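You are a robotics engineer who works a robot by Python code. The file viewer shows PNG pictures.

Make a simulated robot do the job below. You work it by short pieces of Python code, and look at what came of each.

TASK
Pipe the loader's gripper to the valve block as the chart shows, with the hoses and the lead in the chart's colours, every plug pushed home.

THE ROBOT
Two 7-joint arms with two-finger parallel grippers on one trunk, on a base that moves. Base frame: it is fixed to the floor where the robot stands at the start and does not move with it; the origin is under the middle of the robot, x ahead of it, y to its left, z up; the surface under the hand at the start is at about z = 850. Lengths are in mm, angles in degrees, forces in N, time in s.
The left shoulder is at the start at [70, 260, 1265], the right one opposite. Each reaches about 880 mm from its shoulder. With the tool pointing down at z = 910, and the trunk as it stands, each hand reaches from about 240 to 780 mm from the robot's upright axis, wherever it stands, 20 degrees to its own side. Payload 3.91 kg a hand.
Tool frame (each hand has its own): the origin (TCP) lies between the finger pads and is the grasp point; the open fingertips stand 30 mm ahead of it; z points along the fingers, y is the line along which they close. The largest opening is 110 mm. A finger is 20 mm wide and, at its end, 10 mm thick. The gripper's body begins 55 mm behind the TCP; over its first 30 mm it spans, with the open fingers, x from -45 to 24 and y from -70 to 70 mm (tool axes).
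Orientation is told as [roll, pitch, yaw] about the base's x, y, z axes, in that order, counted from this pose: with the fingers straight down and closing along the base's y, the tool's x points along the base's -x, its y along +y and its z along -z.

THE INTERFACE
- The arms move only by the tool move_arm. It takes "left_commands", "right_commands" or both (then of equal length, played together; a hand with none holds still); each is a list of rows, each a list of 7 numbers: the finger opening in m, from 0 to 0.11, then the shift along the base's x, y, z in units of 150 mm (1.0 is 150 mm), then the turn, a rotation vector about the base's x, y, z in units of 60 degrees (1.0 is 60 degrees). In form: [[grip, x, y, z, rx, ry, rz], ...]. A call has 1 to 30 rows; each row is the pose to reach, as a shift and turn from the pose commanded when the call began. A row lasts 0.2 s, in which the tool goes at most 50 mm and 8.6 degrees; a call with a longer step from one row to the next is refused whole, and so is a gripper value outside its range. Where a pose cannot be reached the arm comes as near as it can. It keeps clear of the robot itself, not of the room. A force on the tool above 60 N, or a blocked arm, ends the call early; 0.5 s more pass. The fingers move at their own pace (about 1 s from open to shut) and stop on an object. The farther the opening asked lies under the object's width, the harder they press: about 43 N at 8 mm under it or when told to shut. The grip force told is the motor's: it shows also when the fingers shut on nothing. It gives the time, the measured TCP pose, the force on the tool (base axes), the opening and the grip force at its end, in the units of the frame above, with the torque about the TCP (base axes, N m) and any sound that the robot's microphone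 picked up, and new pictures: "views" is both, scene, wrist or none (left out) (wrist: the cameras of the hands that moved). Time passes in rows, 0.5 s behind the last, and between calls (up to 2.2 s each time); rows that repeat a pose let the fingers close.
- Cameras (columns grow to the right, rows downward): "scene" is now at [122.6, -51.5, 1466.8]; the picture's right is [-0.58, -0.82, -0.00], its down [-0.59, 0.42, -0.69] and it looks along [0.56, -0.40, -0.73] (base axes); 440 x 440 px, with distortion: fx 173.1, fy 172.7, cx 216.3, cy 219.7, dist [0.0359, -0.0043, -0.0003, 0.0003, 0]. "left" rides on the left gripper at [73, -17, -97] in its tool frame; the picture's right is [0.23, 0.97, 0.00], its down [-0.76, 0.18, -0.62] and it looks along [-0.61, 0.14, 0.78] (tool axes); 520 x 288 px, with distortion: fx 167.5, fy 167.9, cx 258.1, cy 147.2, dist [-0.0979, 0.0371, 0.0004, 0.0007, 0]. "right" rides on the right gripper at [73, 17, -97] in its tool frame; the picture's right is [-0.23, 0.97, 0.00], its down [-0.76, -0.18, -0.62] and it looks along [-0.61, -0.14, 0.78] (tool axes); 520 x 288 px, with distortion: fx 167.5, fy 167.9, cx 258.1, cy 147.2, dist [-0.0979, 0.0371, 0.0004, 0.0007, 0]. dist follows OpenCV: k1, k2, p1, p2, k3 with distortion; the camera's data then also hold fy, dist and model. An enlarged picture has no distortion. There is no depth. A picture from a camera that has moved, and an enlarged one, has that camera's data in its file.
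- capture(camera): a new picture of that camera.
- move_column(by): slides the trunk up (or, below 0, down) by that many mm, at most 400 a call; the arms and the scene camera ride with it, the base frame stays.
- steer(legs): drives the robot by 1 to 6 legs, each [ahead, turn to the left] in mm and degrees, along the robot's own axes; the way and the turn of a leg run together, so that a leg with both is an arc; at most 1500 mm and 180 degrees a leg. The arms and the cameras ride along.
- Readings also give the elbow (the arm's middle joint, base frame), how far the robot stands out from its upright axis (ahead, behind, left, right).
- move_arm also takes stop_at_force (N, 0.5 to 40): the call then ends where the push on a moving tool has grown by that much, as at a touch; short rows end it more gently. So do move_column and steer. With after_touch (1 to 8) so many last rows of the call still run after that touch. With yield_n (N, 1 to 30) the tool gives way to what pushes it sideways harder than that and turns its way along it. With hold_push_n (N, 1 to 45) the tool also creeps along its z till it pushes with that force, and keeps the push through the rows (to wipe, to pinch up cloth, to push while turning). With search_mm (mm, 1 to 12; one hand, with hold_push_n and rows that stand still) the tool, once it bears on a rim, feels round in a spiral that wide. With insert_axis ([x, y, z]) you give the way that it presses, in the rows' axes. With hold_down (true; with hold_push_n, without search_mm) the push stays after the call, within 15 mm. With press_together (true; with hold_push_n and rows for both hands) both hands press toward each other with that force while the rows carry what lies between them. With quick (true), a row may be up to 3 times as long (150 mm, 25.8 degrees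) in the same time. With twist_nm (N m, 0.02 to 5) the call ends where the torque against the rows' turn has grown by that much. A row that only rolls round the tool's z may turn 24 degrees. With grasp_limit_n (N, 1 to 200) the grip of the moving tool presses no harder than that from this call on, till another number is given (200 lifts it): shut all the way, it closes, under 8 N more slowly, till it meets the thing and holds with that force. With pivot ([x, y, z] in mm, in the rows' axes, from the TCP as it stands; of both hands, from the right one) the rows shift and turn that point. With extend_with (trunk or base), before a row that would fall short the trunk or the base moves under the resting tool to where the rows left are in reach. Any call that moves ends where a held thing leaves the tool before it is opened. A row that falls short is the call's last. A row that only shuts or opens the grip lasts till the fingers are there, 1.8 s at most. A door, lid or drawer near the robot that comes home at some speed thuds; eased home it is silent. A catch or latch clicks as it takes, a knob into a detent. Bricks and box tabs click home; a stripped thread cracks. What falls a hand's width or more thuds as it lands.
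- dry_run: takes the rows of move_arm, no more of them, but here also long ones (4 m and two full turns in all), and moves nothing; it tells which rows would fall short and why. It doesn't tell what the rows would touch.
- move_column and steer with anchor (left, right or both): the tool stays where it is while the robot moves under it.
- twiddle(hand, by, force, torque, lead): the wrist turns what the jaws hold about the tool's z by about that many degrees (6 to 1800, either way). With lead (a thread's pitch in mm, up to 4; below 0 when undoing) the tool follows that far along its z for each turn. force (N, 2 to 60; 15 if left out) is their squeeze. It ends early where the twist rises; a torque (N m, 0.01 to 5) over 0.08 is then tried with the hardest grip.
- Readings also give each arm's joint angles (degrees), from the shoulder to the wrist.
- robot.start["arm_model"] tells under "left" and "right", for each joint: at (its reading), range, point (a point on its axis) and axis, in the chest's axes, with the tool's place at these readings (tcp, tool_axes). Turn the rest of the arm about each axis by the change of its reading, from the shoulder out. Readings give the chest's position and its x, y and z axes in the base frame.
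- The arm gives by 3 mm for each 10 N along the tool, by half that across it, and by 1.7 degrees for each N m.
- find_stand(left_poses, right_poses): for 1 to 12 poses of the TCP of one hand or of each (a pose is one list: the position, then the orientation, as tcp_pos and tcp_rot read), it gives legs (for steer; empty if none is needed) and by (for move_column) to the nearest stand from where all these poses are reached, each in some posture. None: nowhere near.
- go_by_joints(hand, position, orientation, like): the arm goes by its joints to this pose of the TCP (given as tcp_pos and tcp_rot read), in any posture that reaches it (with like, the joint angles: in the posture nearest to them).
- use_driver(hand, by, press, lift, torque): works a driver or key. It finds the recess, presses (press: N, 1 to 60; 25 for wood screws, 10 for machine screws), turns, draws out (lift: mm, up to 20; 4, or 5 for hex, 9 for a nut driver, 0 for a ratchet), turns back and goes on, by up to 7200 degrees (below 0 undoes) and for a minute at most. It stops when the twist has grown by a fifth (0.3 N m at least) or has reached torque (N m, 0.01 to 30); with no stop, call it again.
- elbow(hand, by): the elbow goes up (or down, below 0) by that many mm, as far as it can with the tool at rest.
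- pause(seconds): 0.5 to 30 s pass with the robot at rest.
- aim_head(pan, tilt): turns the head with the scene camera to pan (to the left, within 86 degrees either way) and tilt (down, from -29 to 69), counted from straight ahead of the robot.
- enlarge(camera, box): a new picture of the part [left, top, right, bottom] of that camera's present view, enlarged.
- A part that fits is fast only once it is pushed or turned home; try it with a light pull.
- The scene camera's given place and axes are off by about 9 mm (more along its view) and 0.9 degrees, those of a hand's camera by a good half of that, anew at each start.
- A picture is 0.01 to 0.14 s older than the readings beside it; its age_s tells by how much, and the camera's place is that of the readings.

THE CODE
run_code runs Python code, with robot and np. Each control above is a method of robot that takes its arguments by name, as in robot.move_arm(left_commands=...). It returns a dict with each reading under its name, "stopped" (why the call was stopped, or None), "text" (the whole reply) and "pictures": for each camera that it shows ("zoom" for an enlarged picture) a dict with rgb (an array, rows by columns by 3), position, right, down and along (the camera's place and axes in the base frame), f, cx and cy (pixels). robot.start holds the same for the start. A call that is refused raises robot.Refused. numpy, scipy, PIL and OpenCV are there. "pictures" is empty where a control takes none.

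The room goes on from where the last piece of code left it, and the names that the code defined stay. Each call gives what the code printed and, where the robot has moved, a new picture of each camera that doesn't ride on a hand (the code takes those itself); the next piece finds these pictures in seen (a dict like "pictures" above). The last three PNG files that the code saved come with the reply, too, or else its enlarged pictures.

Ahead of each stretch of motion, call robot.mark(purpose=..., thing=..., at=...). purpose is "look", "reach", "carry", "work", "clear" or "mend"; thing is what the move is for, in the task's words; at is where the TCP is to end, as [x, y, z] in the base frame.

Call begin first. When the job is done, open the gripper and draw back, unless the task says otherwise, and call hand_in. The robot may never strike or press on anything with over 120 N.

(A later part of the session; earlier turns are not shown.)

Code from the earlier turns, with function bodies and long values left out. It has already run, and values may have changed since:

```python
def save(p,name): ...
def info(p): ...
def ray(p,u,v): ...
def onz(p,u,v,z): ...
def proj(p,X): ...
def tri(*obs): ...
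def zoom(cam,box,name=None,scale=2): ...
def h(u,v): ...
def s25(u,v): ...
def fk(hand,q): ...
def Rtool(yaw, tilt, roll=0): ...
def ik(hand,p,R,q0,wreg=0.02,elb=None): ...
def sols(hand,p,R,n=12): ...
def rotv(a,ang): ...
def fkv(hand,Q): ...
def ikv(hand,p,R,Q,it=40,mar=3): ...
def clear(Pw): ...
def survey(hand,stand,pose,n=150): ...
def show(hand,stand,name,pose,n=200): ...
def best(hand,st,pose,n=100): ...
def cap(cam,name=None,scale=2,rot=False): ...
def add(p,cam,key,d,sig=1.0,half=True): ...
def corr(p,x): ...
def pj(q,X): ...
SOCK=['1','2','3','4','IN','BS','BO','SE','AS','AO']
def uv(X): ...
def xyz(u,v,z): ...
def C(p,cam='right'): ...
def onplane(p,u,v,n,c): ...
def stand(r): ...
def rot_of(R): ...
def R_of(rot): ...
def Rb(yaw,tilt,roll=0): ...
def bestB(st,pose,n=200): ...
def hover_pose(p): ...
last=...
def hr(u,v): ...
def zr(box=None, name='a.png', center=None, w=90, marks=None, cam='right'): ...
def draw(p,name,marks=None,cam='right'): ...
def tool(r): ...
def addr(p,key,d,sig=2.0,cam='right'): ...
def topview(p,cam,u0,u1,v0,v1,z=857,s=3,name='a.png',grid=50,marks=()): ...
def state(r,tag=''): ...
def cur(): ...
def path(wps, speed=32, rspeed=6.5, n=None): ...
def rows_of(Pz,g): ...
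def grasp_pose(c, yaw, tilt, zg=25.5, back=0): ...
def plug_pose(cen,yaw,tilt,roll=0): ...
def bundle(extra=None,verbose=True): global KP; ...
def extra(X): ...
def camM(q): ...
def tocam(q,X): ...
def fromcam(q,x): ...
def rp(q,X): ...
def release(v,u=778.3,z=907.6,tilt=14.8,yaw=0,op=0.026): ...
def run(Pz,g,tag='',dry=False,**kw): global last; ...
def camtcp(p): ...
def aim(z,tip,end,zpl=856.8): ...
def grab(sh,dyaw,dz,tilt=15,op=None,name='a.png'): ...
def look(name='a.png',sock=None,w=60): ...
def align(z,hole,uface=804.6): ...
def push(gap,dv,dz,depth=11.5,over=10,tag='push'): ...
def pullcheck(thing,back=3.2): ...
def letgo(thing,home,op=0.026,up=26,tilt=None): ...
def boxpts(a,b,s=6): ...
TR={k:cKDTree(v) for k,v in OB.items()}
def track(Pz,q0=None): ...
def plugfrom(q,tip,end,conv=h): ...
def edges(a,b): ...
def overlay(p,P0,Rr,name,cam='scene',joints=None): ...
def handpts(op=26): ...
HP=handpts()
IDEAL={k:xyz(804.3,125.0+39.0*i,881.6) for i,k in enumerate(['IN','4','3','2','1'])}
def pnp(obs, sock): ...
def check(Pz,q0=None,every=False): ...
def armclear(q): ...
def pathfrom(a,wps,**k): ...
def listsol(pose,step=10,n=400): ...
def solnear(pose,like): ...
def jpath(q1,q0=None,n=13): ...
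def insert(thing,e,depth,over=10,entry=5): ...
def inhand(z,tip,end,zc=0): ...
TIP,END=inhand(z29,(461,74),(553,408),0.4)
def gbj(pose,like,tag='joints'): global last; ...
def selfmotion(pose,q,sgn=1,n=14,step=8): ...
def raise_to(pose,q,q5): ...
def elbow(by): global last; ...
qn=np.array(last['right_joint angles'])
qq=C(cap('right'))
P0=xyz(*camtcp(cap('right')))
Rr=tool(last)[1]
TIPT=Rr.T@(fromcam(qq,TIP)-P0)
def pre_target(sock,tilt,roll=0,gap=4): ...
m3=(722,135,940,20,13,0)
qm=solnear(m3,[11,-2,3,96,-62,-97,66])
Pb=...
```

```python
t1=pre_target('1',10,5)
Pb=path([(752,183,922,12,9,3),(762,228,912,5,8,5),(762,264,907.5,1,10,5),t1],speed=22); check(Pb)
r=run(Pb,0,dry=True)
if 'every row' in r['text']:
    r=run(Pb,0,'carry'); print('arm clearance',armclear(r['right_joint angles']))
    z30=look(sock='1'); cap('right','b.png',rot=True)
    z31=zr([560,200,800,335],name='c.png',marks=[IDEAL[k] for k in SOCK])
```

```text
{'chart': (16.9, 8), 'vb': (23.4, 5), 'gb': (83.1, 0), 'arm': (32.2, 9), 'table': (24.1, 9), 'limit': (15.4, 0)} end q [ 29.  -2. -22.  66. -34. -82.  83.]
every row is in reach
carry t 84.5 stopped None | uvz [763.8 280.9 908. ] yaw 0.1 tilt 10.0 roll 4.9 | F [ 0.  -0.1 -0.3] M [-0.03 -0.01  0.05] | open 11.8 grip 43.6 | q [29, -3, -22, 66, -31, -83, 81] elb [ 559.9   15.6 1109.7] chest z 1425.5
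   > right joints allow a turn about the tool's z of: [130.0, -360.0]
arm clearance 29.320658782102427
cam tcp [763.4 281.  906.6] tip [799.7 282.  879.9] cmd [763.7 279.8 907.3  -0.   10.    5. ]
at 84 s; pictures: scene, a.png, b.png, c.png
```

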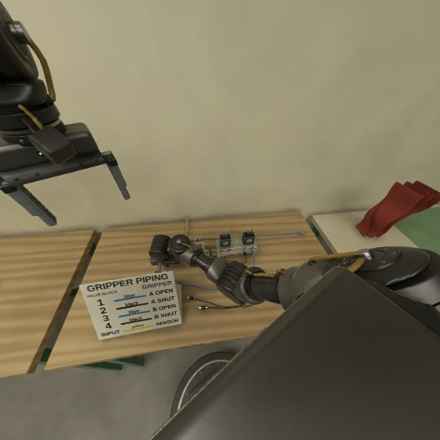

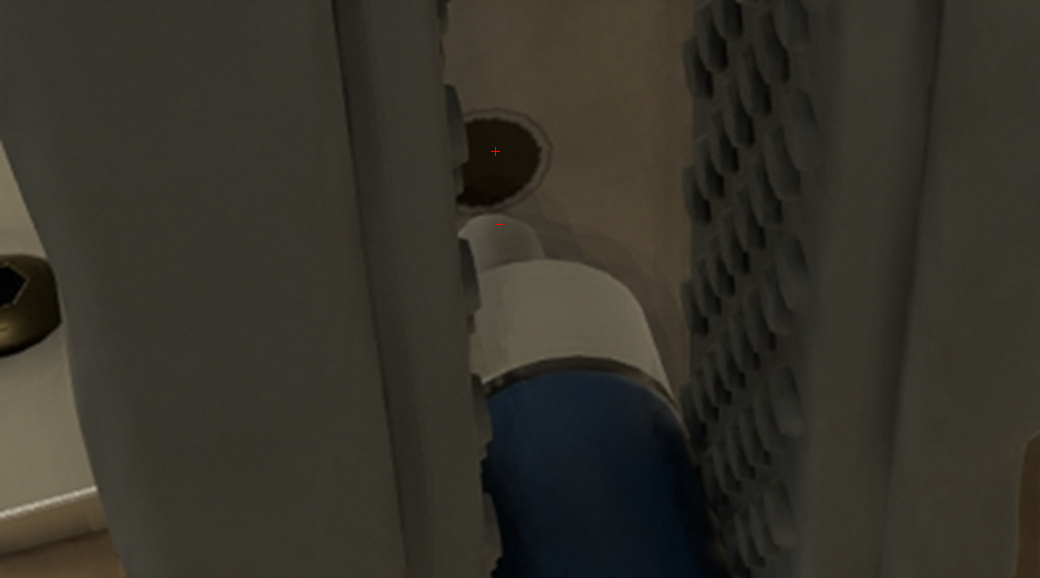

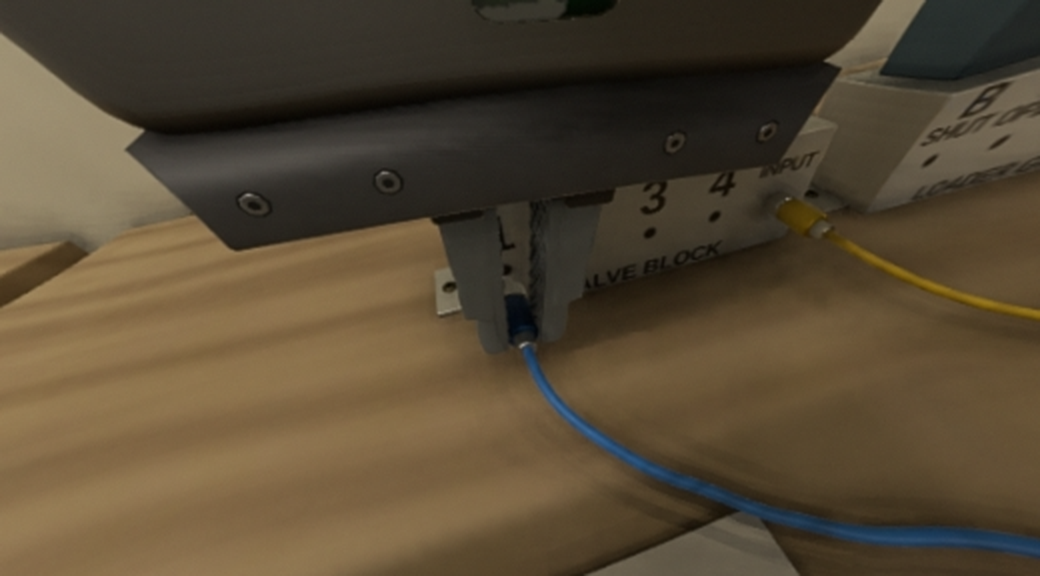

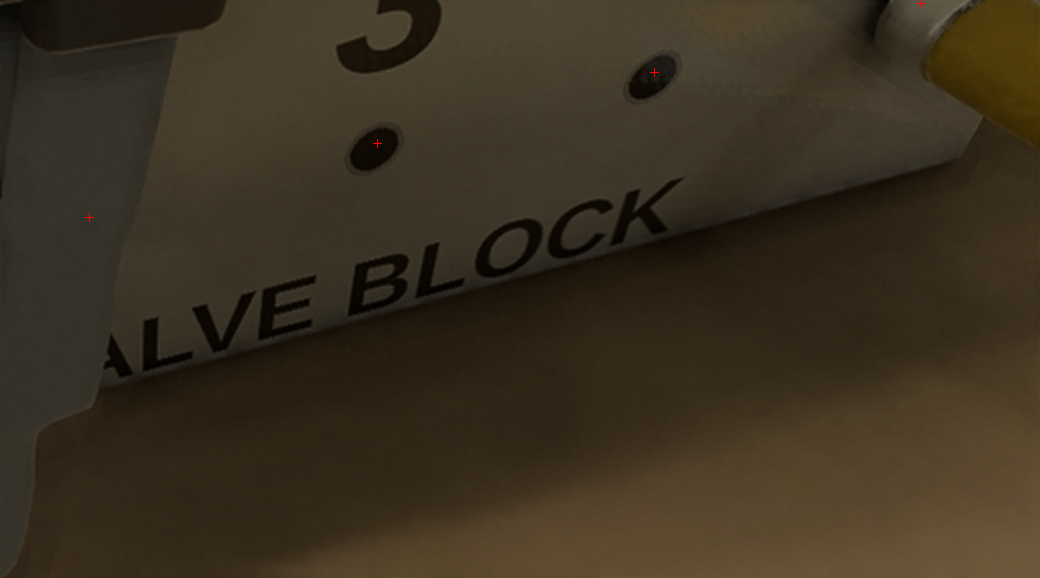

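```python
e=pnp([(z31,'3',(374,149)),(z31,'4',(653,77)),(z30,'1',(489,160))],'1')
e[2]-=0.5
ok=insert('blue hose plug in socket 1',e,11.7); print(ok)
z32=look(sock='1')
```

```text
corr [ 0.56 -0.59  0.31 -0.02  0.01  0.01] res [-0.6  0.3  0.5 -0.3  0.1  0.1]
gap 4.0 dv -0.4 dz 1.4 plug yaw -1.2 pitch -0.1
enter t 86.2 stopped stopped in row 6 (right hand): the force on the tool changed by as much as was asked; the commanded pose now lies on the row's line, as far along as the tool got | uvz [769.4 279.4 907.5] yaw 0.1 tilt 9.9 roll 4.8 | F [-0.5  1.7 -0.4] M [-0.02  0.02  0.  ] | open 11.7 grip 43.3 | q [30, -3, -21, 65, -31, -82, 80] elb [ 563.7   15.  1111.4] chest z 1425.5
   > right joints allow a turn about the tool's z of: [130.0, -360.0]
   > stopped in row 6 (right hand): the force on the tool changed by as much as was asked; the commanded pose now lies on the row's line, as far along as the tool got
False
cam tcp [768.1 279.9 907.4] tip [804.5 281.3 880.7] cmd [769.4 279.4 908.2  -0.   10.    5. ]
at 86 s; pictures: scene, a.png
```

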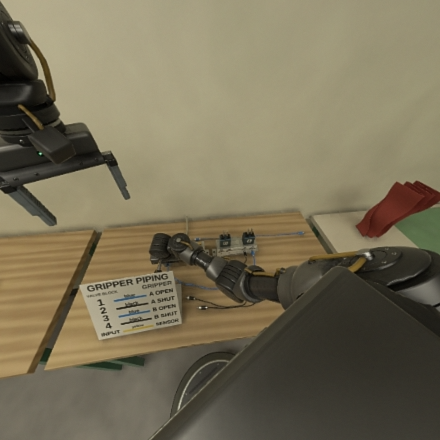

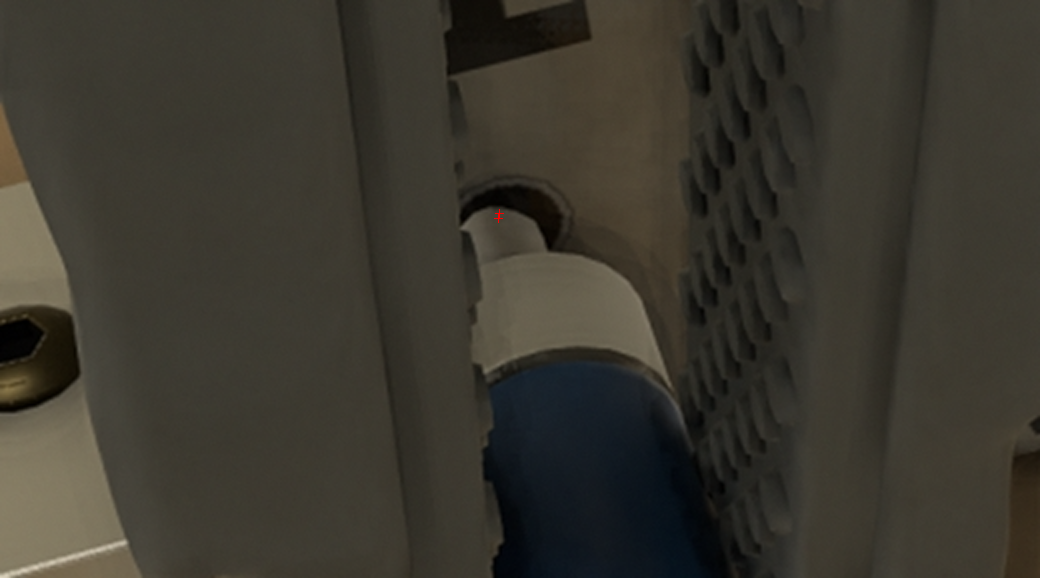

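```python
a=cur()
r=run([a+np.array([d,-0.6,0.8,0,0,0]) for d in (0,1,2.5,4)],0,'enter',stop_at_force=7)
z33=look(sock='1')
```

```text
enter t 87.5 stopped None | uvz [773.5 279.7 909. ] yaw 0.1 tilt 9.6 roll 4.7 | F [-4.6  0.6 -1.8] M [-0.04  0.21  0.06] | open 11.7 grip 42.7 | q [30, -3, -21, 64, -32, -82, 80] elb [ 570.6   17.9 1112.9] chest z 1426.1
   > right joints allow a turn about the tool's z of: [130.0, -360.0]
cam tcp [771.2 278.7 907.9] tip [807.2 280.5 880.8] cmd [773.4 278.8 909.   -0.   10.    5. ]
at 87 s; pictures: scene, a.png
```

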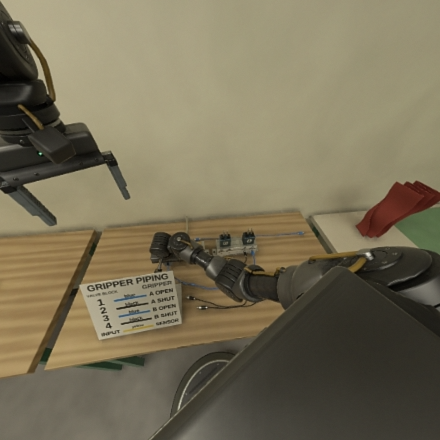

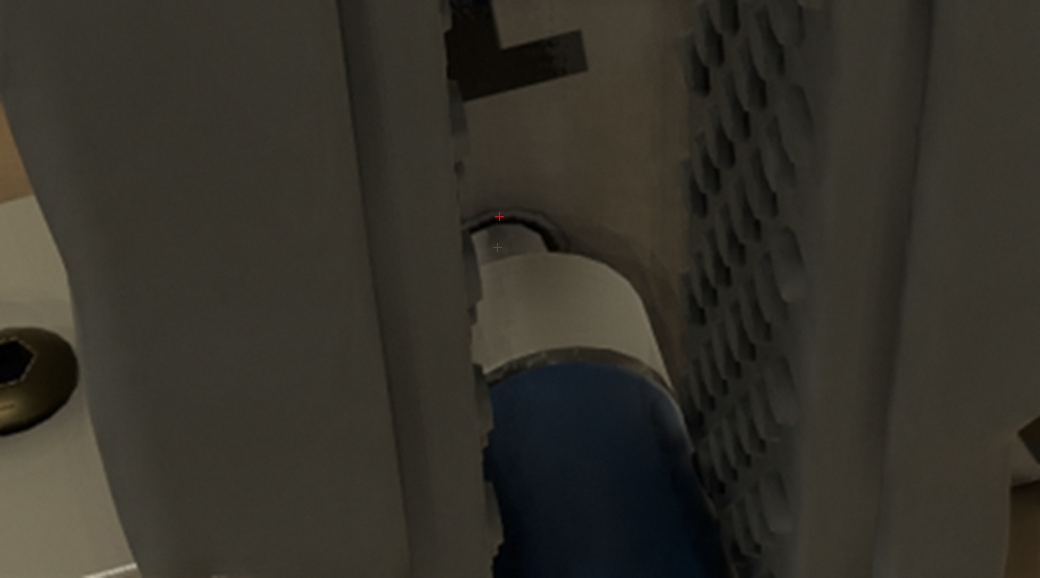

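```python
b=cur(); tot=17
r=run([b+np.array([d,0,-0.3,0,0,0]) for d in np.linspace(2,tot,8)],0,'push',stop_at_force=28)
z34=look(sock='1')
```

```text
push t 89.2 stopped None | uvz [779.5 277.8 907.6] yaw 0.3 tilt 9.1 roll 4.7 | F [-21.    0.4  -1.9] M [0.05 0.48 0.02] | open 11.7 grip 43.2 | q [32, -3, -20, 61, -32, -81, 79] elb [ 572.9   22.  1121.3] chest z 1426.5
   > right joints allow a turn about the tool's z of: [130.0, -360.0]
   > heard: snap
cam tcp [779.1 279.  908.2] tip [814.8 280.9 880.7] cmd [790.4 278.8 908.7  -0.   10.    5. ]
at 89 s; pictures: scene, a.png
```

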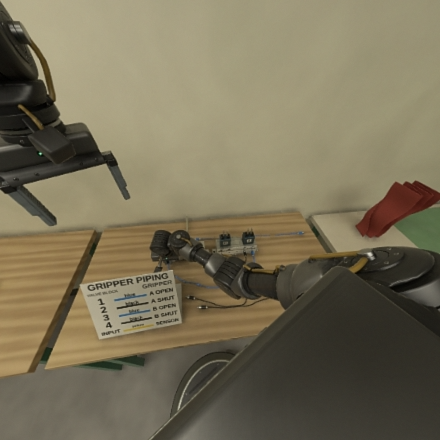

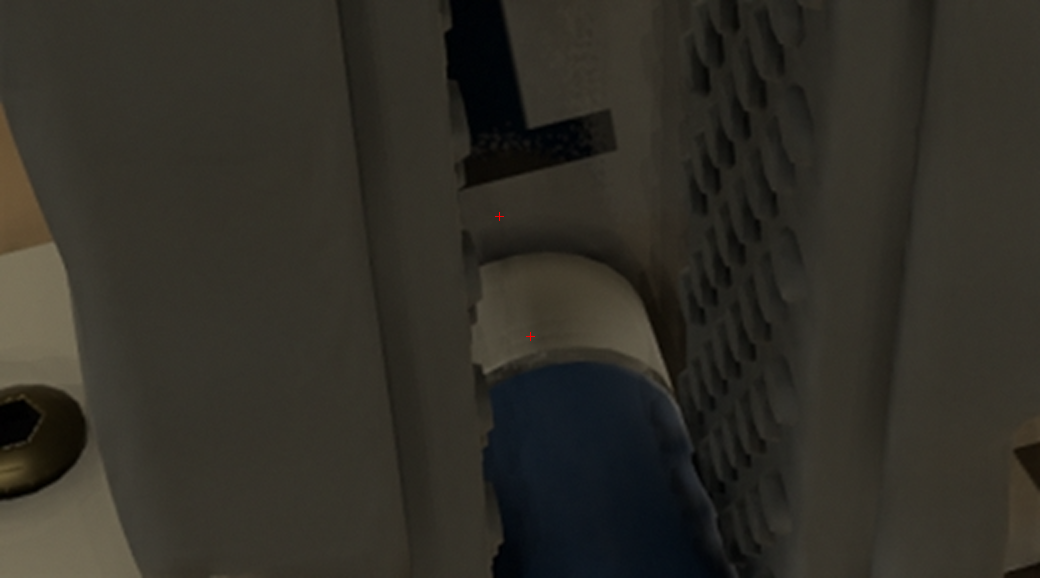

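```python
home,ok=pullcheck('blue hose plug in socket 1',back=2.5); z35=look(sock='1',name='b.png')
a=cur(); print('release clearance'); check([a+[0,0,20,0,0,0]]);
if ok: letgo('blue hose plug in socket 1',home+0.5,up=20)
zs12=zoom('scene',[172,272,222,322],'a.png')
zs13=zoom('scene',[170,235,290,325]); topview(zs13,'scene',500,880,-280,320,z=856,s=1.8,name='c.png');
```

```text
pull t 90.2 stopped None | uvz [779.  277.9 907.2] yaw 0.1 tilt 9.9 roll 4.9 | F [ 3.7  1.1 -2.8] M [ 0.05 -0.02  0.04] | open 11.7 grip 42.8 | q [30, -2, -21, 64, -31, -81, 79] elb [ 569.    17.2 1116. ] chest z 1426.1
   > right joints allow a turn about the tool's z of: [130.0, -360.0]
home 779.9 was [779.3 278.4 907.9] now [778.1  278.55 907.65] pull 3.7
cam tcp [777.2 279.2 908.1] tip [813.6 280.7 881.5] cmd [777.4 278.8 908.7  -0.   10.    5. ]
release clearance
{'chart': (28.1, 0), 'vb': (12.5, 0), 'gb': (180.6, 0), 'arm': (44.9, 0), 'table': (45.5, 0), 'limit': (19.6, 0)} end q [ 30.  -3. -18.  68. -33. -86.  79.]
release t 91.7 stopped None | uvz [772.7 278.3 929.7] yaw 0.3 tilt 9.8 roll 4.9 | F [ 0.6 -0.3  0.7] M [-0.01 -0.    0.01] | open 25.8 grip 0.1 | q [29, -4, -18, 69, -33, -86, 79] elb [ 563.    19.1 1111.2] chest z 1426.0
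   > right joints allow a turn about the tool's z of: [160.0, -360.0]
at 92 s; pictures: scene, b.png, a.png, c.png
```

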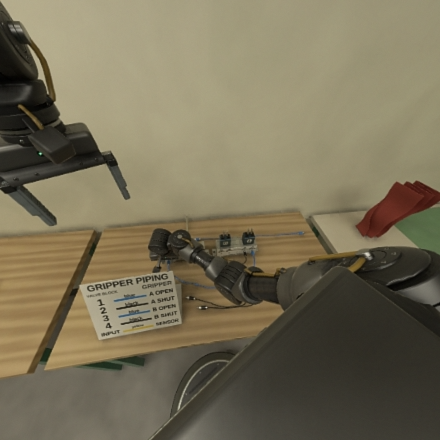

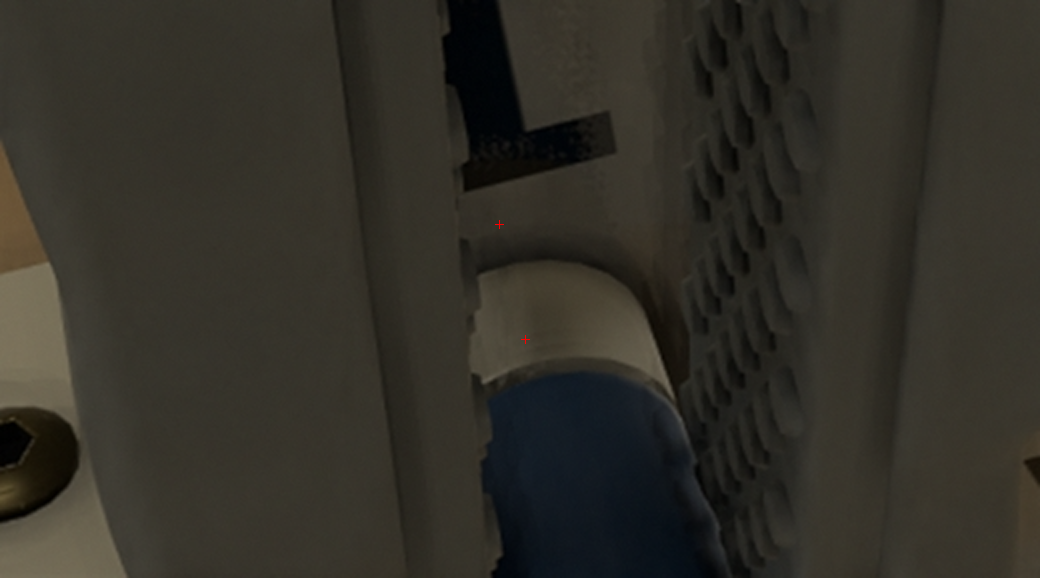

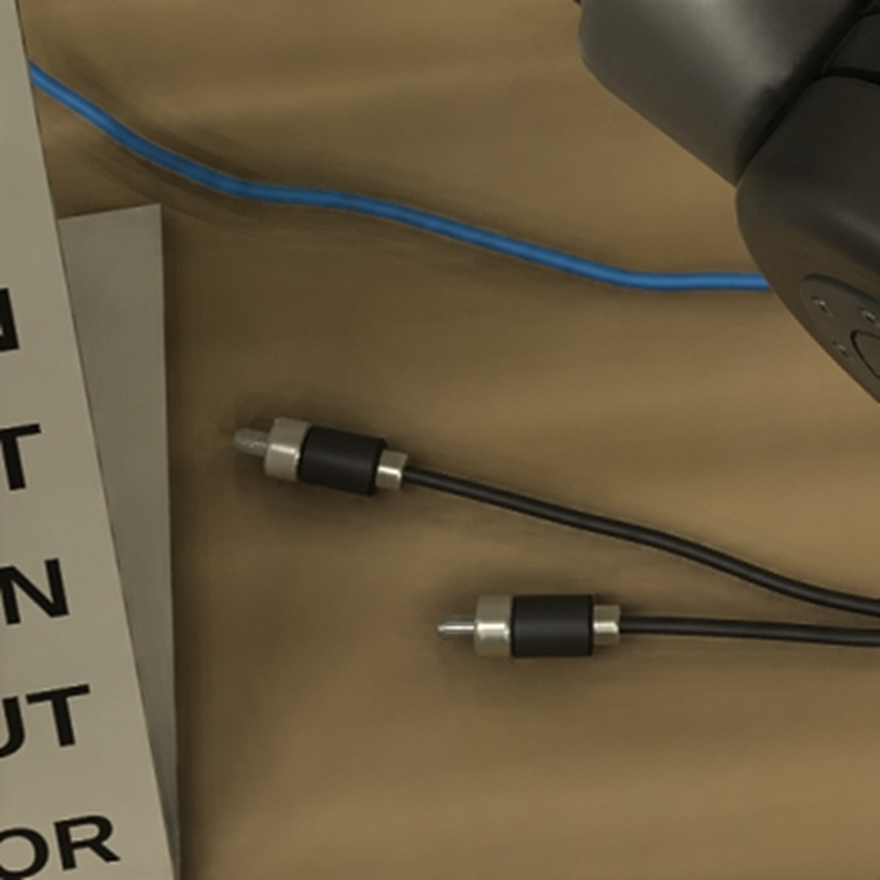

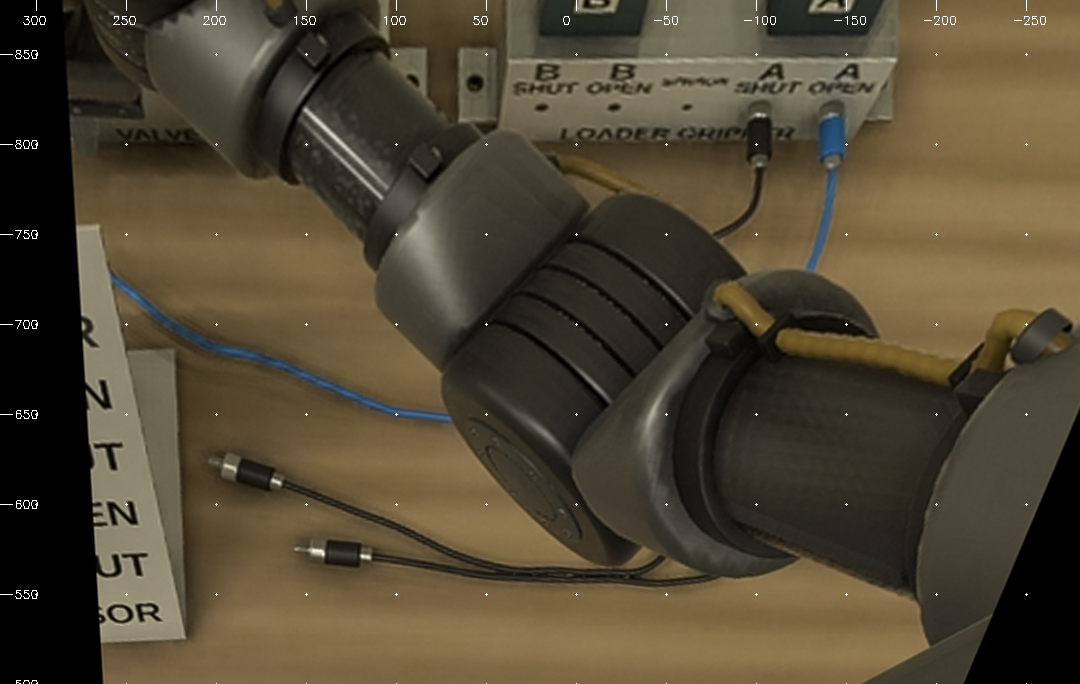

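```python
ck,yk,L=plugfrom(C(zs12,'scene'),(234,440),(406,473)); print(ck,yk,L); ck=ck+[0.3,0.5,0]
T2=12
gpk=grasp_pose(ck,73,T2,25.3); prek=grasp_pose(ck,73,T2,25.3,back=20)
Pz1=path([(766,225,932,5,8,5),(740,170,932,25,10,3),(670,142,928,60,T2,0),(622,152,915,72,T2,0),prek],speed=30,rspeed=7)
qe=check(Pz1,every=True); qe=check([gpk],qe)
t2=pre_target('2',T2,5)
Pz2=pathfrom(gpk,[(618,160,902,72,T2,0),(680,150,920,52,11,0),(745,175,920,18,9,3),(761,215,911,4,10,5),t2],speed=26,rspeed=7)
check(Pz2,qe,every=True); r=run(Pz1,0.028,dry=True)
```

```text
[615.57768585 177.31324218 856.8       ] 72.93589956344863 43.62029344238755
0 [773. 267. 930.   1.   9.   5.] {'chart': 24, 'vb': 17, 'gb': 170, 'table': 47, 'arm': 48, 'limit': 20} [ 28.  -3. -15.  71. -35. -88.  78.]
1 [770. 244. 931.   2.   8.   5.] {'chart': 21, 'vb': 20, 'gb': 151, 'table': 48, 'arm': 51, 'limit': 19} [ 25.  -4.  -9.  75. -39. -91.  74.]
2 [765. 220. 932.   6.   8.   5.] {'chart': 17, 'vb': 24, 'gb': 129, 'table': 49, 'arm': 52, 'limit': 18} [ 22.  -5.  -3.  79. -43. -93.  70.]
3 [758. 199. 932.  11.   9.   5.] {'chart': 17, 'vb': 29, 'gb': 112, 'table': 49, 'arm': 52, 'limit': 18} [ 19.  -5.   1.  83. -48. -95.  65.]
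4 [749. 182. 932.  18.   9.   4.] {'chart': 44, 'vb': 35, 'gb': 100, 'table': 49, 'arm': 50, 'limit': 16} [ 17.  -7.   6.  87. -53. -96.  58.]
5 [740. 170. 932.  25.  10.   3.] {'chart': 42, 'vb': 43, 'gb': 95, 'table': 50, 'arm': 50, 'limit': 15} [ 15.  -8.   9.  90. -57. -98.  51.]
6 [730. 162. 932.  32.  11.   2.] {'chart': 40, 'vb': 51, 'gb': 94, 'table': 50, 'arm': 52, 'limit': 13} [ 14. -10.  13.  93. -61. -99.  45.]
7 [719. 155. 931.  38.  11.   2.] {'chart': 41, 'vb': 60, 'gb': 95, 'table': 49, 'arm': 53, 'limit': 11} [  12.  -12.   16.   95.  -65. -100.   39.]
8 [707. 149. 931.  44.  11.   1.] {'chart': 37, 'vb': 71, 'gb': 99, 'table': 49, 'arm': 54, 'limit': 9} [  11.  -14.   19.   97.  -68. -100.   32.]
9 [694. 145. 930.  51.  12.   0.] {'chart': 35, 'vb': 83, 'gb': 106, 'table': 48, 'arm': 55, 'limit': 6} [   9.  -17.   22.  100.  -70. -101.   25.]
10 [678. 142. 929.  57.  12.   0.] {'chart': 37, 'vb': 92, 'gb': 115, 'table': 47, 'arm': 56, 'limit': 4} [   8.  -19.   25.  102.  -73. -102.   17.]
11 [657. 143. 926.  64.  12.   0.] {'chart': 38, 'vb': 104, 'gb': 128, 'table': 45, 'arm': -99} None
12 [628. 149. 918.  71.  12.   0.] {'chart': 31, 'vb': 124, 'gb': 147, 'table': 37, 'arm': -99} None
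13 [616. 159. 908.  73.  12.   0.] {'chart': 22, 'vb': 133, 'gb': 158, 'table': 27, 'arm': 44, 'limit': 2} [  2. -21.  21. 103. -79. -99.  11.]
14 [613. 169. 901.  73.  12.   0.] {'chart': 13, 'vb': 134, 'gb': 163, 'table': 20, 'arm': 35, 'limit': 5} [  2. -18.  15. 100. -79. -97.  18.]
{'chart': (12.9, 14), 'vb': (17.2, 0), 'gb': (94.3, 6), 'arm': (-99.0, 11), 'table': (19.7, 14), 'limit': (2.0, 13)} end q [  2. -18.  15. 100. -79. -97.  18.]
{'chart': (9.1, 0), 'vb': (128.7, 0), 'gb': (161.7, 0), 'arm': (28.6, 0), 'table': (0.1, 0), 'limit': (6.7, 0)} end q [  3.  -8.   3.  96. -77. -89.  29.]
0 [615. 167. 891.  73.  12.   0.] {'chart': 14, 'vb': 130, 'gb': 159, 'table': 10, 'arm': 35, 'limit': 3} [  2. -14.  12.  98. -81. -94.  24.]
1 [620. 159. 904.  72.  12.   0.] {'chart': 22, 'vb': 129, 'gb': 155, 'table': 23, 'arm': 43, 'limit': 3} [  2. -20.  20. 101. -81. -98.  16.]
2 [638. 154. 913.  66.  12.   0.] {'chart': 27, 'vb': 115, 'gb': 142, 'table': 31, 'arm': 46, 'limit': 3} [   4.  -20.   22.  102.  -79. -100.   17.]
3 [663. 151. 918.  58.  11.   0.] {'chart': 27, 'vb': 97, 'gb': 126, 'table': 37, 'arm': 46, 'limit': 5} [   7.  -18.   21.  100.  -76. -101.   23.]
4 [683. 150. 920.  51.  11.   0.] {'chart': 27, 'vb': 85, 'gb': 114, 'table': 39, 'arm': 46, 'limit': 8} [   8.  -15.   19.   98.  -73. -100.   31.]
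5 [698. 152. 920.  44.  10.   0.] {'chart': 32, 'vb': 78, 'gb': 106, 'table': 39, 'arm': 46, 'limit': 11} [ 10. -12.  16.  96. -70. -99.  38.]
6 [712. 155. 920.  38.  10.   1.] {'chart': 39, 'vb': 68, 'gb': 100, 'table': 38, 'arm': 47, 'limit': 13} [ 12. -10.  13.  93. -67. -99.  45.]
7 [724. 160. 920.  31.   9.   1.] {'chart': 41, 'vb': 57, 'gb': 96, 'table': 38, 'arm': 43, 'limit': 15} [ 13.  -8.  10.  91. -64. -98.  51.]
8 [735. 167. 920.  24.   9.   2.] {'chart': 46, 'vb': 47, 'gb': 94, 'table': 38, 'arm': 42, 'limit': 16} [ 15.  -7.   7.  88. -60. -96.  57.]
9 [745. 175. 920.  18.   9.   3.] {'chart': 48, 'vb': 39, 'gb': 96, 'table': 38, 'arm': 44, 'limit': 18} [ 17.  -5.   4.  86. -56. -95.  62.]
10 [754. 190. 917.  11.   9.   4.] {'chart': 25, 'vb': 32, 'gb': 102, 'table': 34, 'arm': 44, 'limit': 20} [ 18.  -3.  -1.  83. -50. -92.  70.]
11 [761. 212. 912.   5.  10.   5.] {'chart': 23, 'vb': 27, 'gb': 116, 'table': 28, 'arm': 42, 'limit': 22} [ 21.  -1.  -9.  79. -44. -88.  77.]
12 [762. 231. 908.   1.  11.   5.] {'chart': 25, 'vb': 27, 'gb': 131, 'table': 25, 'arm': 36, 'limit': 24} [ 23.   1. -16.  76. -39. -85.  81.]
13 [763. 241. 906.  -0.  12.   5.] {'chart': 20, 'vb': 26, 'gb': 140, 'table': 23, 'arm': 31, 'limit': 24} [ 24.   1. -20.  74. -36. -84.  83.]
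{'chart': (14.4, 0), 'vb': (26.2, 13), 'gb': (94.4, 8), 'arm': (31.5, 13), 'table': (9.9, 0), 'limit': (2.6, 1)} end q [ 24.   1. -20.  74. -36. -84.  83.]
every row is in reach
at 92 s; pictures: scene
```

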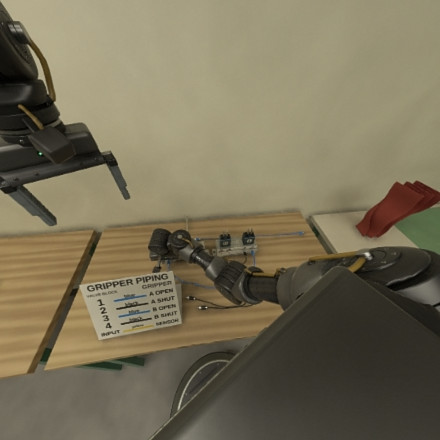

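```python
for tl,rl in [(18,0),(18,-8),(22,-4),(20,6)]:
    print(tl,rl)
    Pz1=path([(766,225,930,5,8,5),(738,165,926,25,13,2),(670,138,921,58,tl,rl),(622,148,912,72,(tl+T2)/2,rl/2),prek],speed=30,rspeed=7)
    qe=check(Pz1); tk=track(Pz1); print([None if t[0] is None else (int(t[0][1]),int(t[0][4])) for t in tk])
```

```text
18 0
{'chart': (12.9, 14), 'vb': (17.2, 0), 'gb': (91.7, 6), 'arm': (-99.0, 11), 'table': (19.7, 14), 'limit': (2.0, 13)} end q [  2. -18.  16. 100. -82. -97.  19.]
[(-3, -34), (-3, -38), (-4, -43), (-4, -47), (-3, -52), (-4, -56), (-4, -60), (-6, -64), (-8, -69), (-11, -74), (-16, -78), None, None, (-21, -81), (-18, -81)]
18 -8
{'chart': (12.9, 14), 'vb': (17.2, 0), 'gb': (92.0, 5), 'arm': (34.6, 14), 'table': (19.7, 14), 'limit': (2.0, 12)} end q [  2. -18.  16. 100. -81. -97.  18.]
[(-3, -34), (-3, -38), (-4, -43), (-4, -48), (-4, -52), (-4, -56), (-3, -60), (-2, -63), (0, -65), (1, -68), (1, -71), (-4, -78), (-13, -82), (-17, -81), (-17, -80)]
22 -4
{'chart': (12.9, 14), 'vb': (17.2, 0), 'gb': (91.9, 5), 'arm': (34.6, 14), 'table': (19.7, 14), 'limit': (2.0, 11)} end q [  2. -18.  15. 100. -80. -97.  18.]
[(-3, -34), (-3, -38), (-4, -43), (-4, -48), (-4, -52), (-3, -56), (-3, -60), (-1, -63), (0, -65), (2, -68), (1, -72), (-8, -82), (-18, -82), (-18, -81), (-17, -80)]
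20 6
{'chart': (12.9, 14), 'vb': (17.2, 0), 'gb': (90.6, 6), 'arm': (-99.0, 9), 'table': (19.7, 14), 'limit': (2.0, 14)} end q [  2. -18.  16. 100. -82. -97.  19.]
[(-3, -34), (-3, -38), (-4, -43), (-4, -47), (-3, -52), (-4, -56), (-5, -61), (-8, -66), (-14, -73), None, None, None, None, None, (-18, -82)]
at 92 s; pictures: none, as the robot has not moved
```

```python
Pz1=path([(766,225,930,5,8,5),(738,165,926,25,13,2),(670,138,921,58,18,-6),(622,148,912,72,15,-3),prek],speed=28,rspeed=7)
check(Pz1); r=run(Pz1,0.028,dry=True)
if 'every row' in r['text']:
    robot.mark(purpose='reach',thing='black hose (A SHUT), left plug',at=xyz(*gpk[:3]).tolist())
    r=run(Pz1,0.028,'pre'); print('arm',armclear(r['right_joint angles']))
    cap('right','b.png',rot=True)
    z36=zr(center=xyz(*ck)+[0,0,8],w=110,name='a.png',marks=[xyz(*ck)])
    zoom('scene',[150,235,230,325],'c.png')
```

```text
{'chart': (12.9, 14), 'vb': (17.1, 0), 'gb': (92.0, 5), 'arm': (34.6, 14), 'table': (19.7, 14), 'limit': (2.0, 12)} end q [  2. -18.  16. 100. -81. -97.  18.]
every row is in reach
pre t 96.1 stopped None | uvz [612.3 168.8 901. ] yaw 72.9 tilt 12.0 roll 0.0 | F [ 0.6 -0.3 -0.1] M [0.01 0.03 0.  ] | open 27.5 grip 0.0 | q [-5, -8, -7, 106, -20, -93, -19] elb [ 363.8  -59.5 1050.9] chest z 1425.8
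   > right joints allow a turn about the tool's z of: [250.0, -20.0]
arm 34.01615486138441
at 96 s; pictures: scene, b.png, a.png, c.png
```

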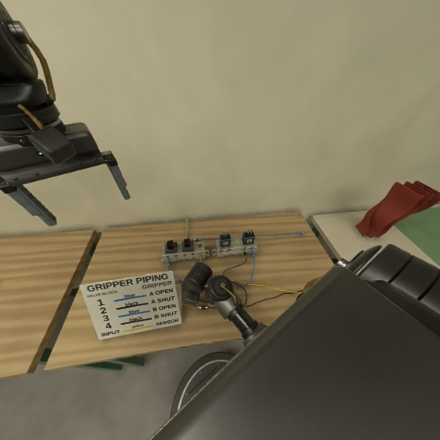

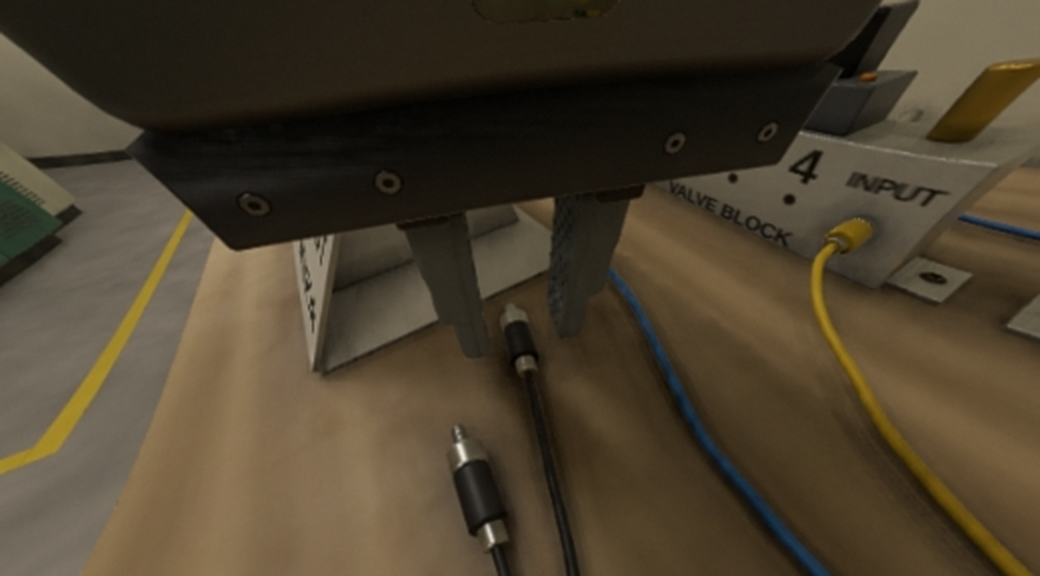

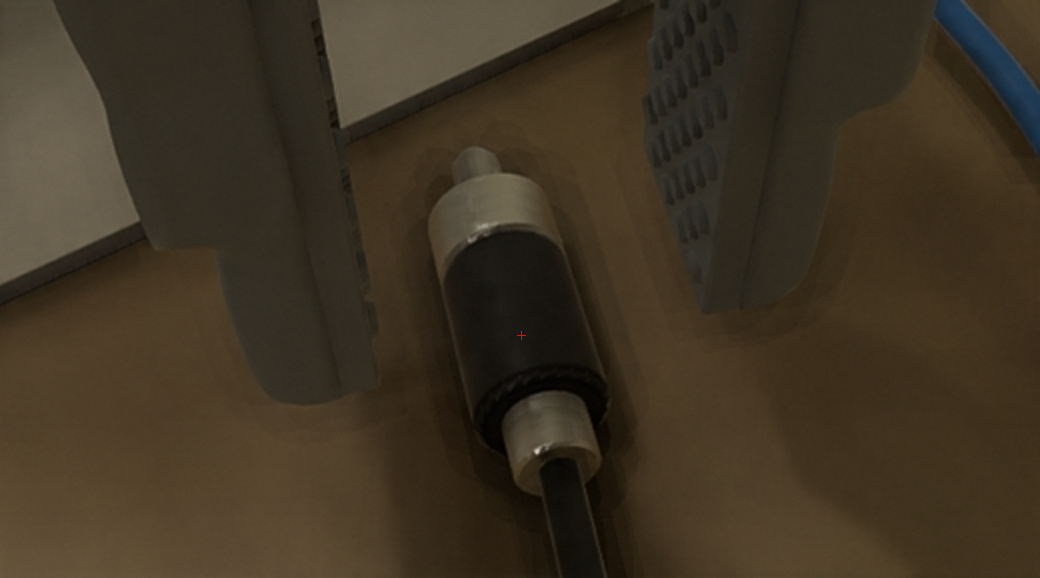

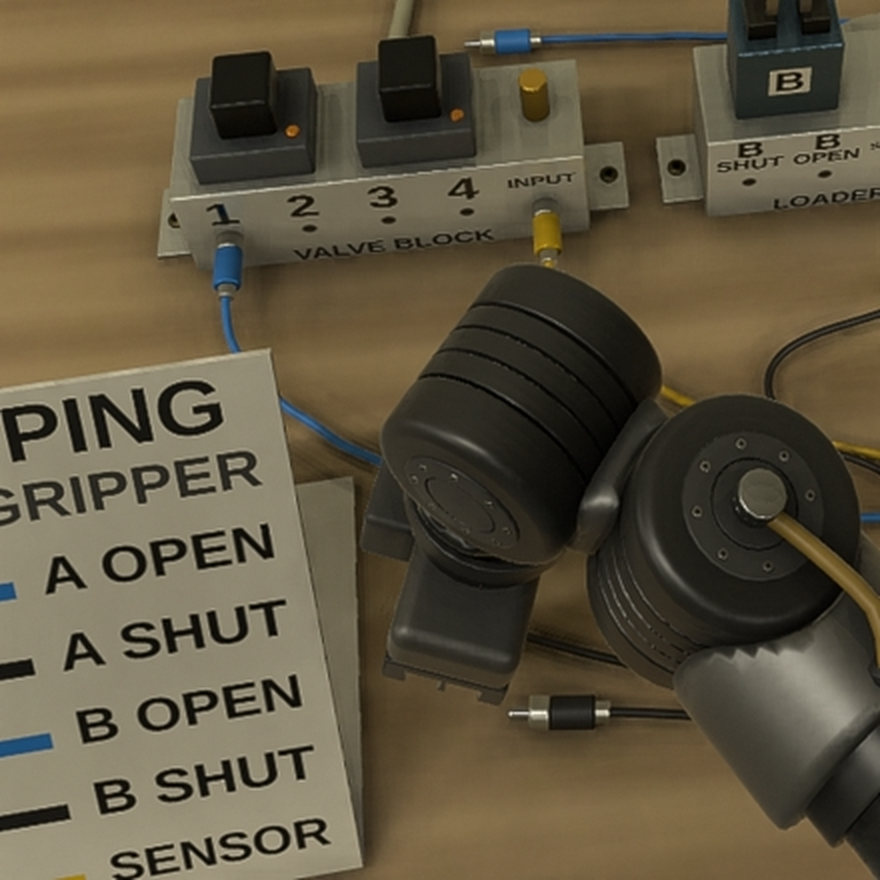

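```python
sh,dy=aim(z36,(474,152),(558,467))
zm=(camtcp(z36)[2]+uv(last['right_tcp_pos'])[2])/2; print(zm)
z37=grab(sh,dy*0.6,881.7-zm,tilt=T2)
```

```text
plug [615.9 177.2 856.8] len 43.5 yaw 71.8 dyaw -0.4 shift [  0.6   2.3 -17.7] | cmd [613.1 168.8 901.1  73.   12.    0. ] cam [612.4 168.  901.4] read [612.3 168.8 901. ]
901.2
down t 97.7 stopped None | uvz [613.6 170.3 881.2] yaw 72.8 tilt 12.0 roll 0.1 | F [ 0.5  0.9 -0.1] M [-0.01 -0.    0.02] | open 27.5 grip 0.1 | q [-4, -6, -9, 102, -20, -89, -17] elb [ 368.4  -67.4 1046.5] chest z 1425.8
   > right joints allow a turn about the tool's z of: [270.0, -210.0]
shut t 98.6 stopped None | uvz [613.6 170.4 881.2] yaw 72.8 tilt 12.0 roll 0.1 | F [ 0.3  0.7 -0.1] M [ 0.03  0.03 -0.03] | open 11.8 grip 43.1 | q [-4, -6, -9, 102, -20, -89, -17] elb [ 368.4  -67.4 1046.5] chest z 1425.8
   > right joints allow a turn about the tool's z of: [270.0, -210.0]
cam [613.6 172.5 880.3] cmd [613.7 171.1 881.6  72.7  12.    0. ]
at 99 s; pictures: scene, a.png
```

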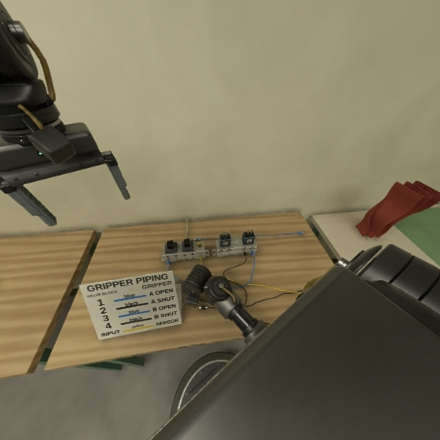

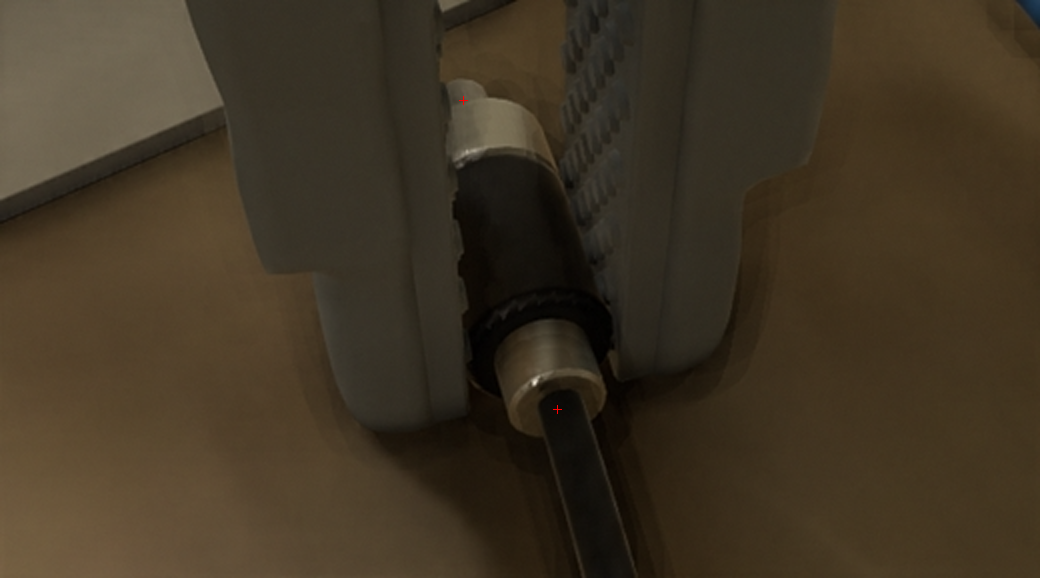

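```python
TIP,END=inhand(z37,(462,85),(557,403),1.3)
def settip():
    global TIPT
    p=cap('right'); TIPT=tool(last)[1].T@(fromcam(C(p),TIP)-xyz(*camtcp(p))); print(TIPT)
settip()
t2=pre_target('2',T2,5); print(t2); t2[2]=906.8
Pz2=path([(618,160,902,72,T2,0),(680,150,920,52,11,0),(745,175,920,18,9,3),(761,215,911,4,10,5),t2],speed=26,rspeed=7)
check(Pz2)
lift=(640,140,920,66,13,0)
Pl=path([(615,163,897,72,T2,0),lift],n=5); ql_=check(Pl)
m3=(725,140,936,20,13,0); qm=solnear(m3,[9,-7,9,100,-59,-100,58]); jpath(qm,ql_,n=5)
Pb=pathfrom(np.array(m3,float),[(752,183,921,12,10,3),(761,218,910,3,11,5),t2],speed=22); check(Pb,qm)
```

```text
centre fwd 0.2 lat -0.0 len 43.4
[-29.50803022  -1.0266045   32.38892127]
[764.70275565 240.79621028 906.3383451    0.          12.           5.        ]
{'chart': (15.3, 0), 'vb': (24.3, 13), 'gb': (94.4, 8), 'arm': (-0.9, 13), 'table': (10.2, 0), 'limit': (14.3, 1)} end q [ 21.  -3. -23.  77.  13. -86.  39.]
{'chart': (12.9, 0), 'vb': (117.9, 4), 'gb': (137.4, 4), 'arm': (33.8, 0), 'table': (6.8, 0), 'limit': (12.8, 4)} end q [ -5. -10.   1. 110. -19. -95. -22.]
[640. 140. 920.] yaw 66 tilt 13 roll 0 {'chart': 41, 'vb': 118, 'gb': 137} tab 39 arm 62
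[661. 143. 922.] yaw 55 tilt 12 roll 0 {'chart': 33, 'vb': 105, 'gb': 126} tab 41 arm 54
[682. 144. 925.] yaw 43 tilt 11 roll 0 {'chart': 29, 'vb': 96, 'gb': 113} tab 44 arm 50
[703. 143. 930.] yaw 32 tilt 12 roll -0 {'chart': 38, 'vb': 76, 'gb': 98} tab 48 arm 51
[725. 140. 936.] yaw 20 tilt 13 roll -0 {'chart': 44, 'vb': 57, 'gb': 84} tab 55 arm 56
{'chart': (19.8, 4), 'vb': (24.3, 7), 'gb': (83.7, 0), 'arm': (33.6, 7), 'table': (23.5, 7), 'limit': (16.5, 0)} end q [ 24.   1. -19.  74. -37. -84.  84.]
at 99 s; pictures: none, as the robot has not moved
```

```python
lift=(650,135,920,62,17,-3)
Pl=path([(615,162,897,72,13,0),lift],n=5); ql_=check(Pl); jpath(qm,ql_,n=5)
robot.mark(purpose='carry',thing='black hose plug to socket 2',at=xyz(*t2[:3]).tolist())
r=run(Pl,0,'lift')
try:
    r=gbj(m3,qm)
    Pb=path([(752,183,921,12,10,3),(761,218,910,3,11,5),t2],speed=22); qe=check(Pb)
    if armclear(qe)>20:
        r=run(Pb,0,'carry'); print('arm clearance',armclear(r['right_joint angles']))
        z38=look(sock='2'); cap('right','b.png',rot=True)
        z39=zr([560,190,800,325],name='c.png',marks=[IDEAL[k] for k in SOCK])
except robot.Refused as e: print(e)
```

```text
{'chart': (15.0, 0), 'vb': (117.8, 4), 'gb': (132.7, 4), 'arm': (36.2, 0), 'table': (8.3, 0), 'limit': (13.6, 2)} end q [ -6.  -6.  -2. 111. -18. -89. -16.]
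[650. 135. 920.] yaw 62 tilt 17 roll -3 {'chart': 47, 'vb': 118, 'gb': 133} tab 37 arm 71
[668. 139. 921.] yaw 52 tilt 15 roll -1 {'chart': 37, 'vb': 104, 'gb': 122} tab 39 arm 61
[686. 141. 924.] yaw 42 tilt 14 roll -0 {'chart': 33, 'vb': 91, 'gb': 109} tab 43 arm 55
[705. 142. 929.] yaw 31 tilt 13 roll 0 {'chart': 40, 'vb': 74, 'gb': 96} tab 48 arm 53
[725. 140. 936.] yaw 20 tilt 13 roll -0 {'chart': 44, 'vb': 57, 'gb': 84} tab 55 arm 56
lift t 100.1 stopped None | uvz [650.6 134.1 919.7] yaw 62.3 tilt 16.9 roll -2.8 | F [ 0.   0.  -0.2] M [0.01 0.03 0.02] | open 11.8 grip 43.5 | q [-6, -7, -2, 111, -18, -90, -16] elb [ 360.4  -73.9 1050.4] chest z 1425.8
   > right joints allow a turn about the tool's z of: [250.0, -60.0]
joints t 102.0 stopped None | uvz [724.7 139.7 935.6] yaw 19.8 tilt 12.9 roll -0.1 | F [-0.4  0.3 -0.6] M [-0.01  0.01  0.03] | open 11.8 grip 43.0 | q [10, -5, 5, 99, -55, -98, 57] elb [ 462.3  -34.3 1057.3] chest z 1425.7
{'chart': (19.8, 4), 'vb': (24.3, 7), 'gb': (83.7, 0), 'arm': (32.7, 7), 'table': (23.5, 7), 'limit': (16.9, 0)} end q [ 24.   1. -19.  75. -34. -84.  81.]
carry t 104.7 stopped None | uvz [765.8 241.  906.6] yaw -0.1 tilt 12.0 roll 4.8 | F [-0.1 -0.4 -0.2] M [-0.01 -0.01  0.  ] | open 11.8 grip 42.9 | q [24, 1, -20, 74, -32, -84, 80] elb [ 547.   -18.3 1094. ] chest z 1425.8
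   > right joints allow a turn about the tool's z of: [160.0, -360.0]
arm clearance 32.27463589556247
cam tcp [764.2 240.  906.5] tip [799.5 241.5 880.7] cmd [764.7 240.8 906.8  -0.   12.    5. ]
at 105 s; pictures: scene, a.png, b.png, c.png
```

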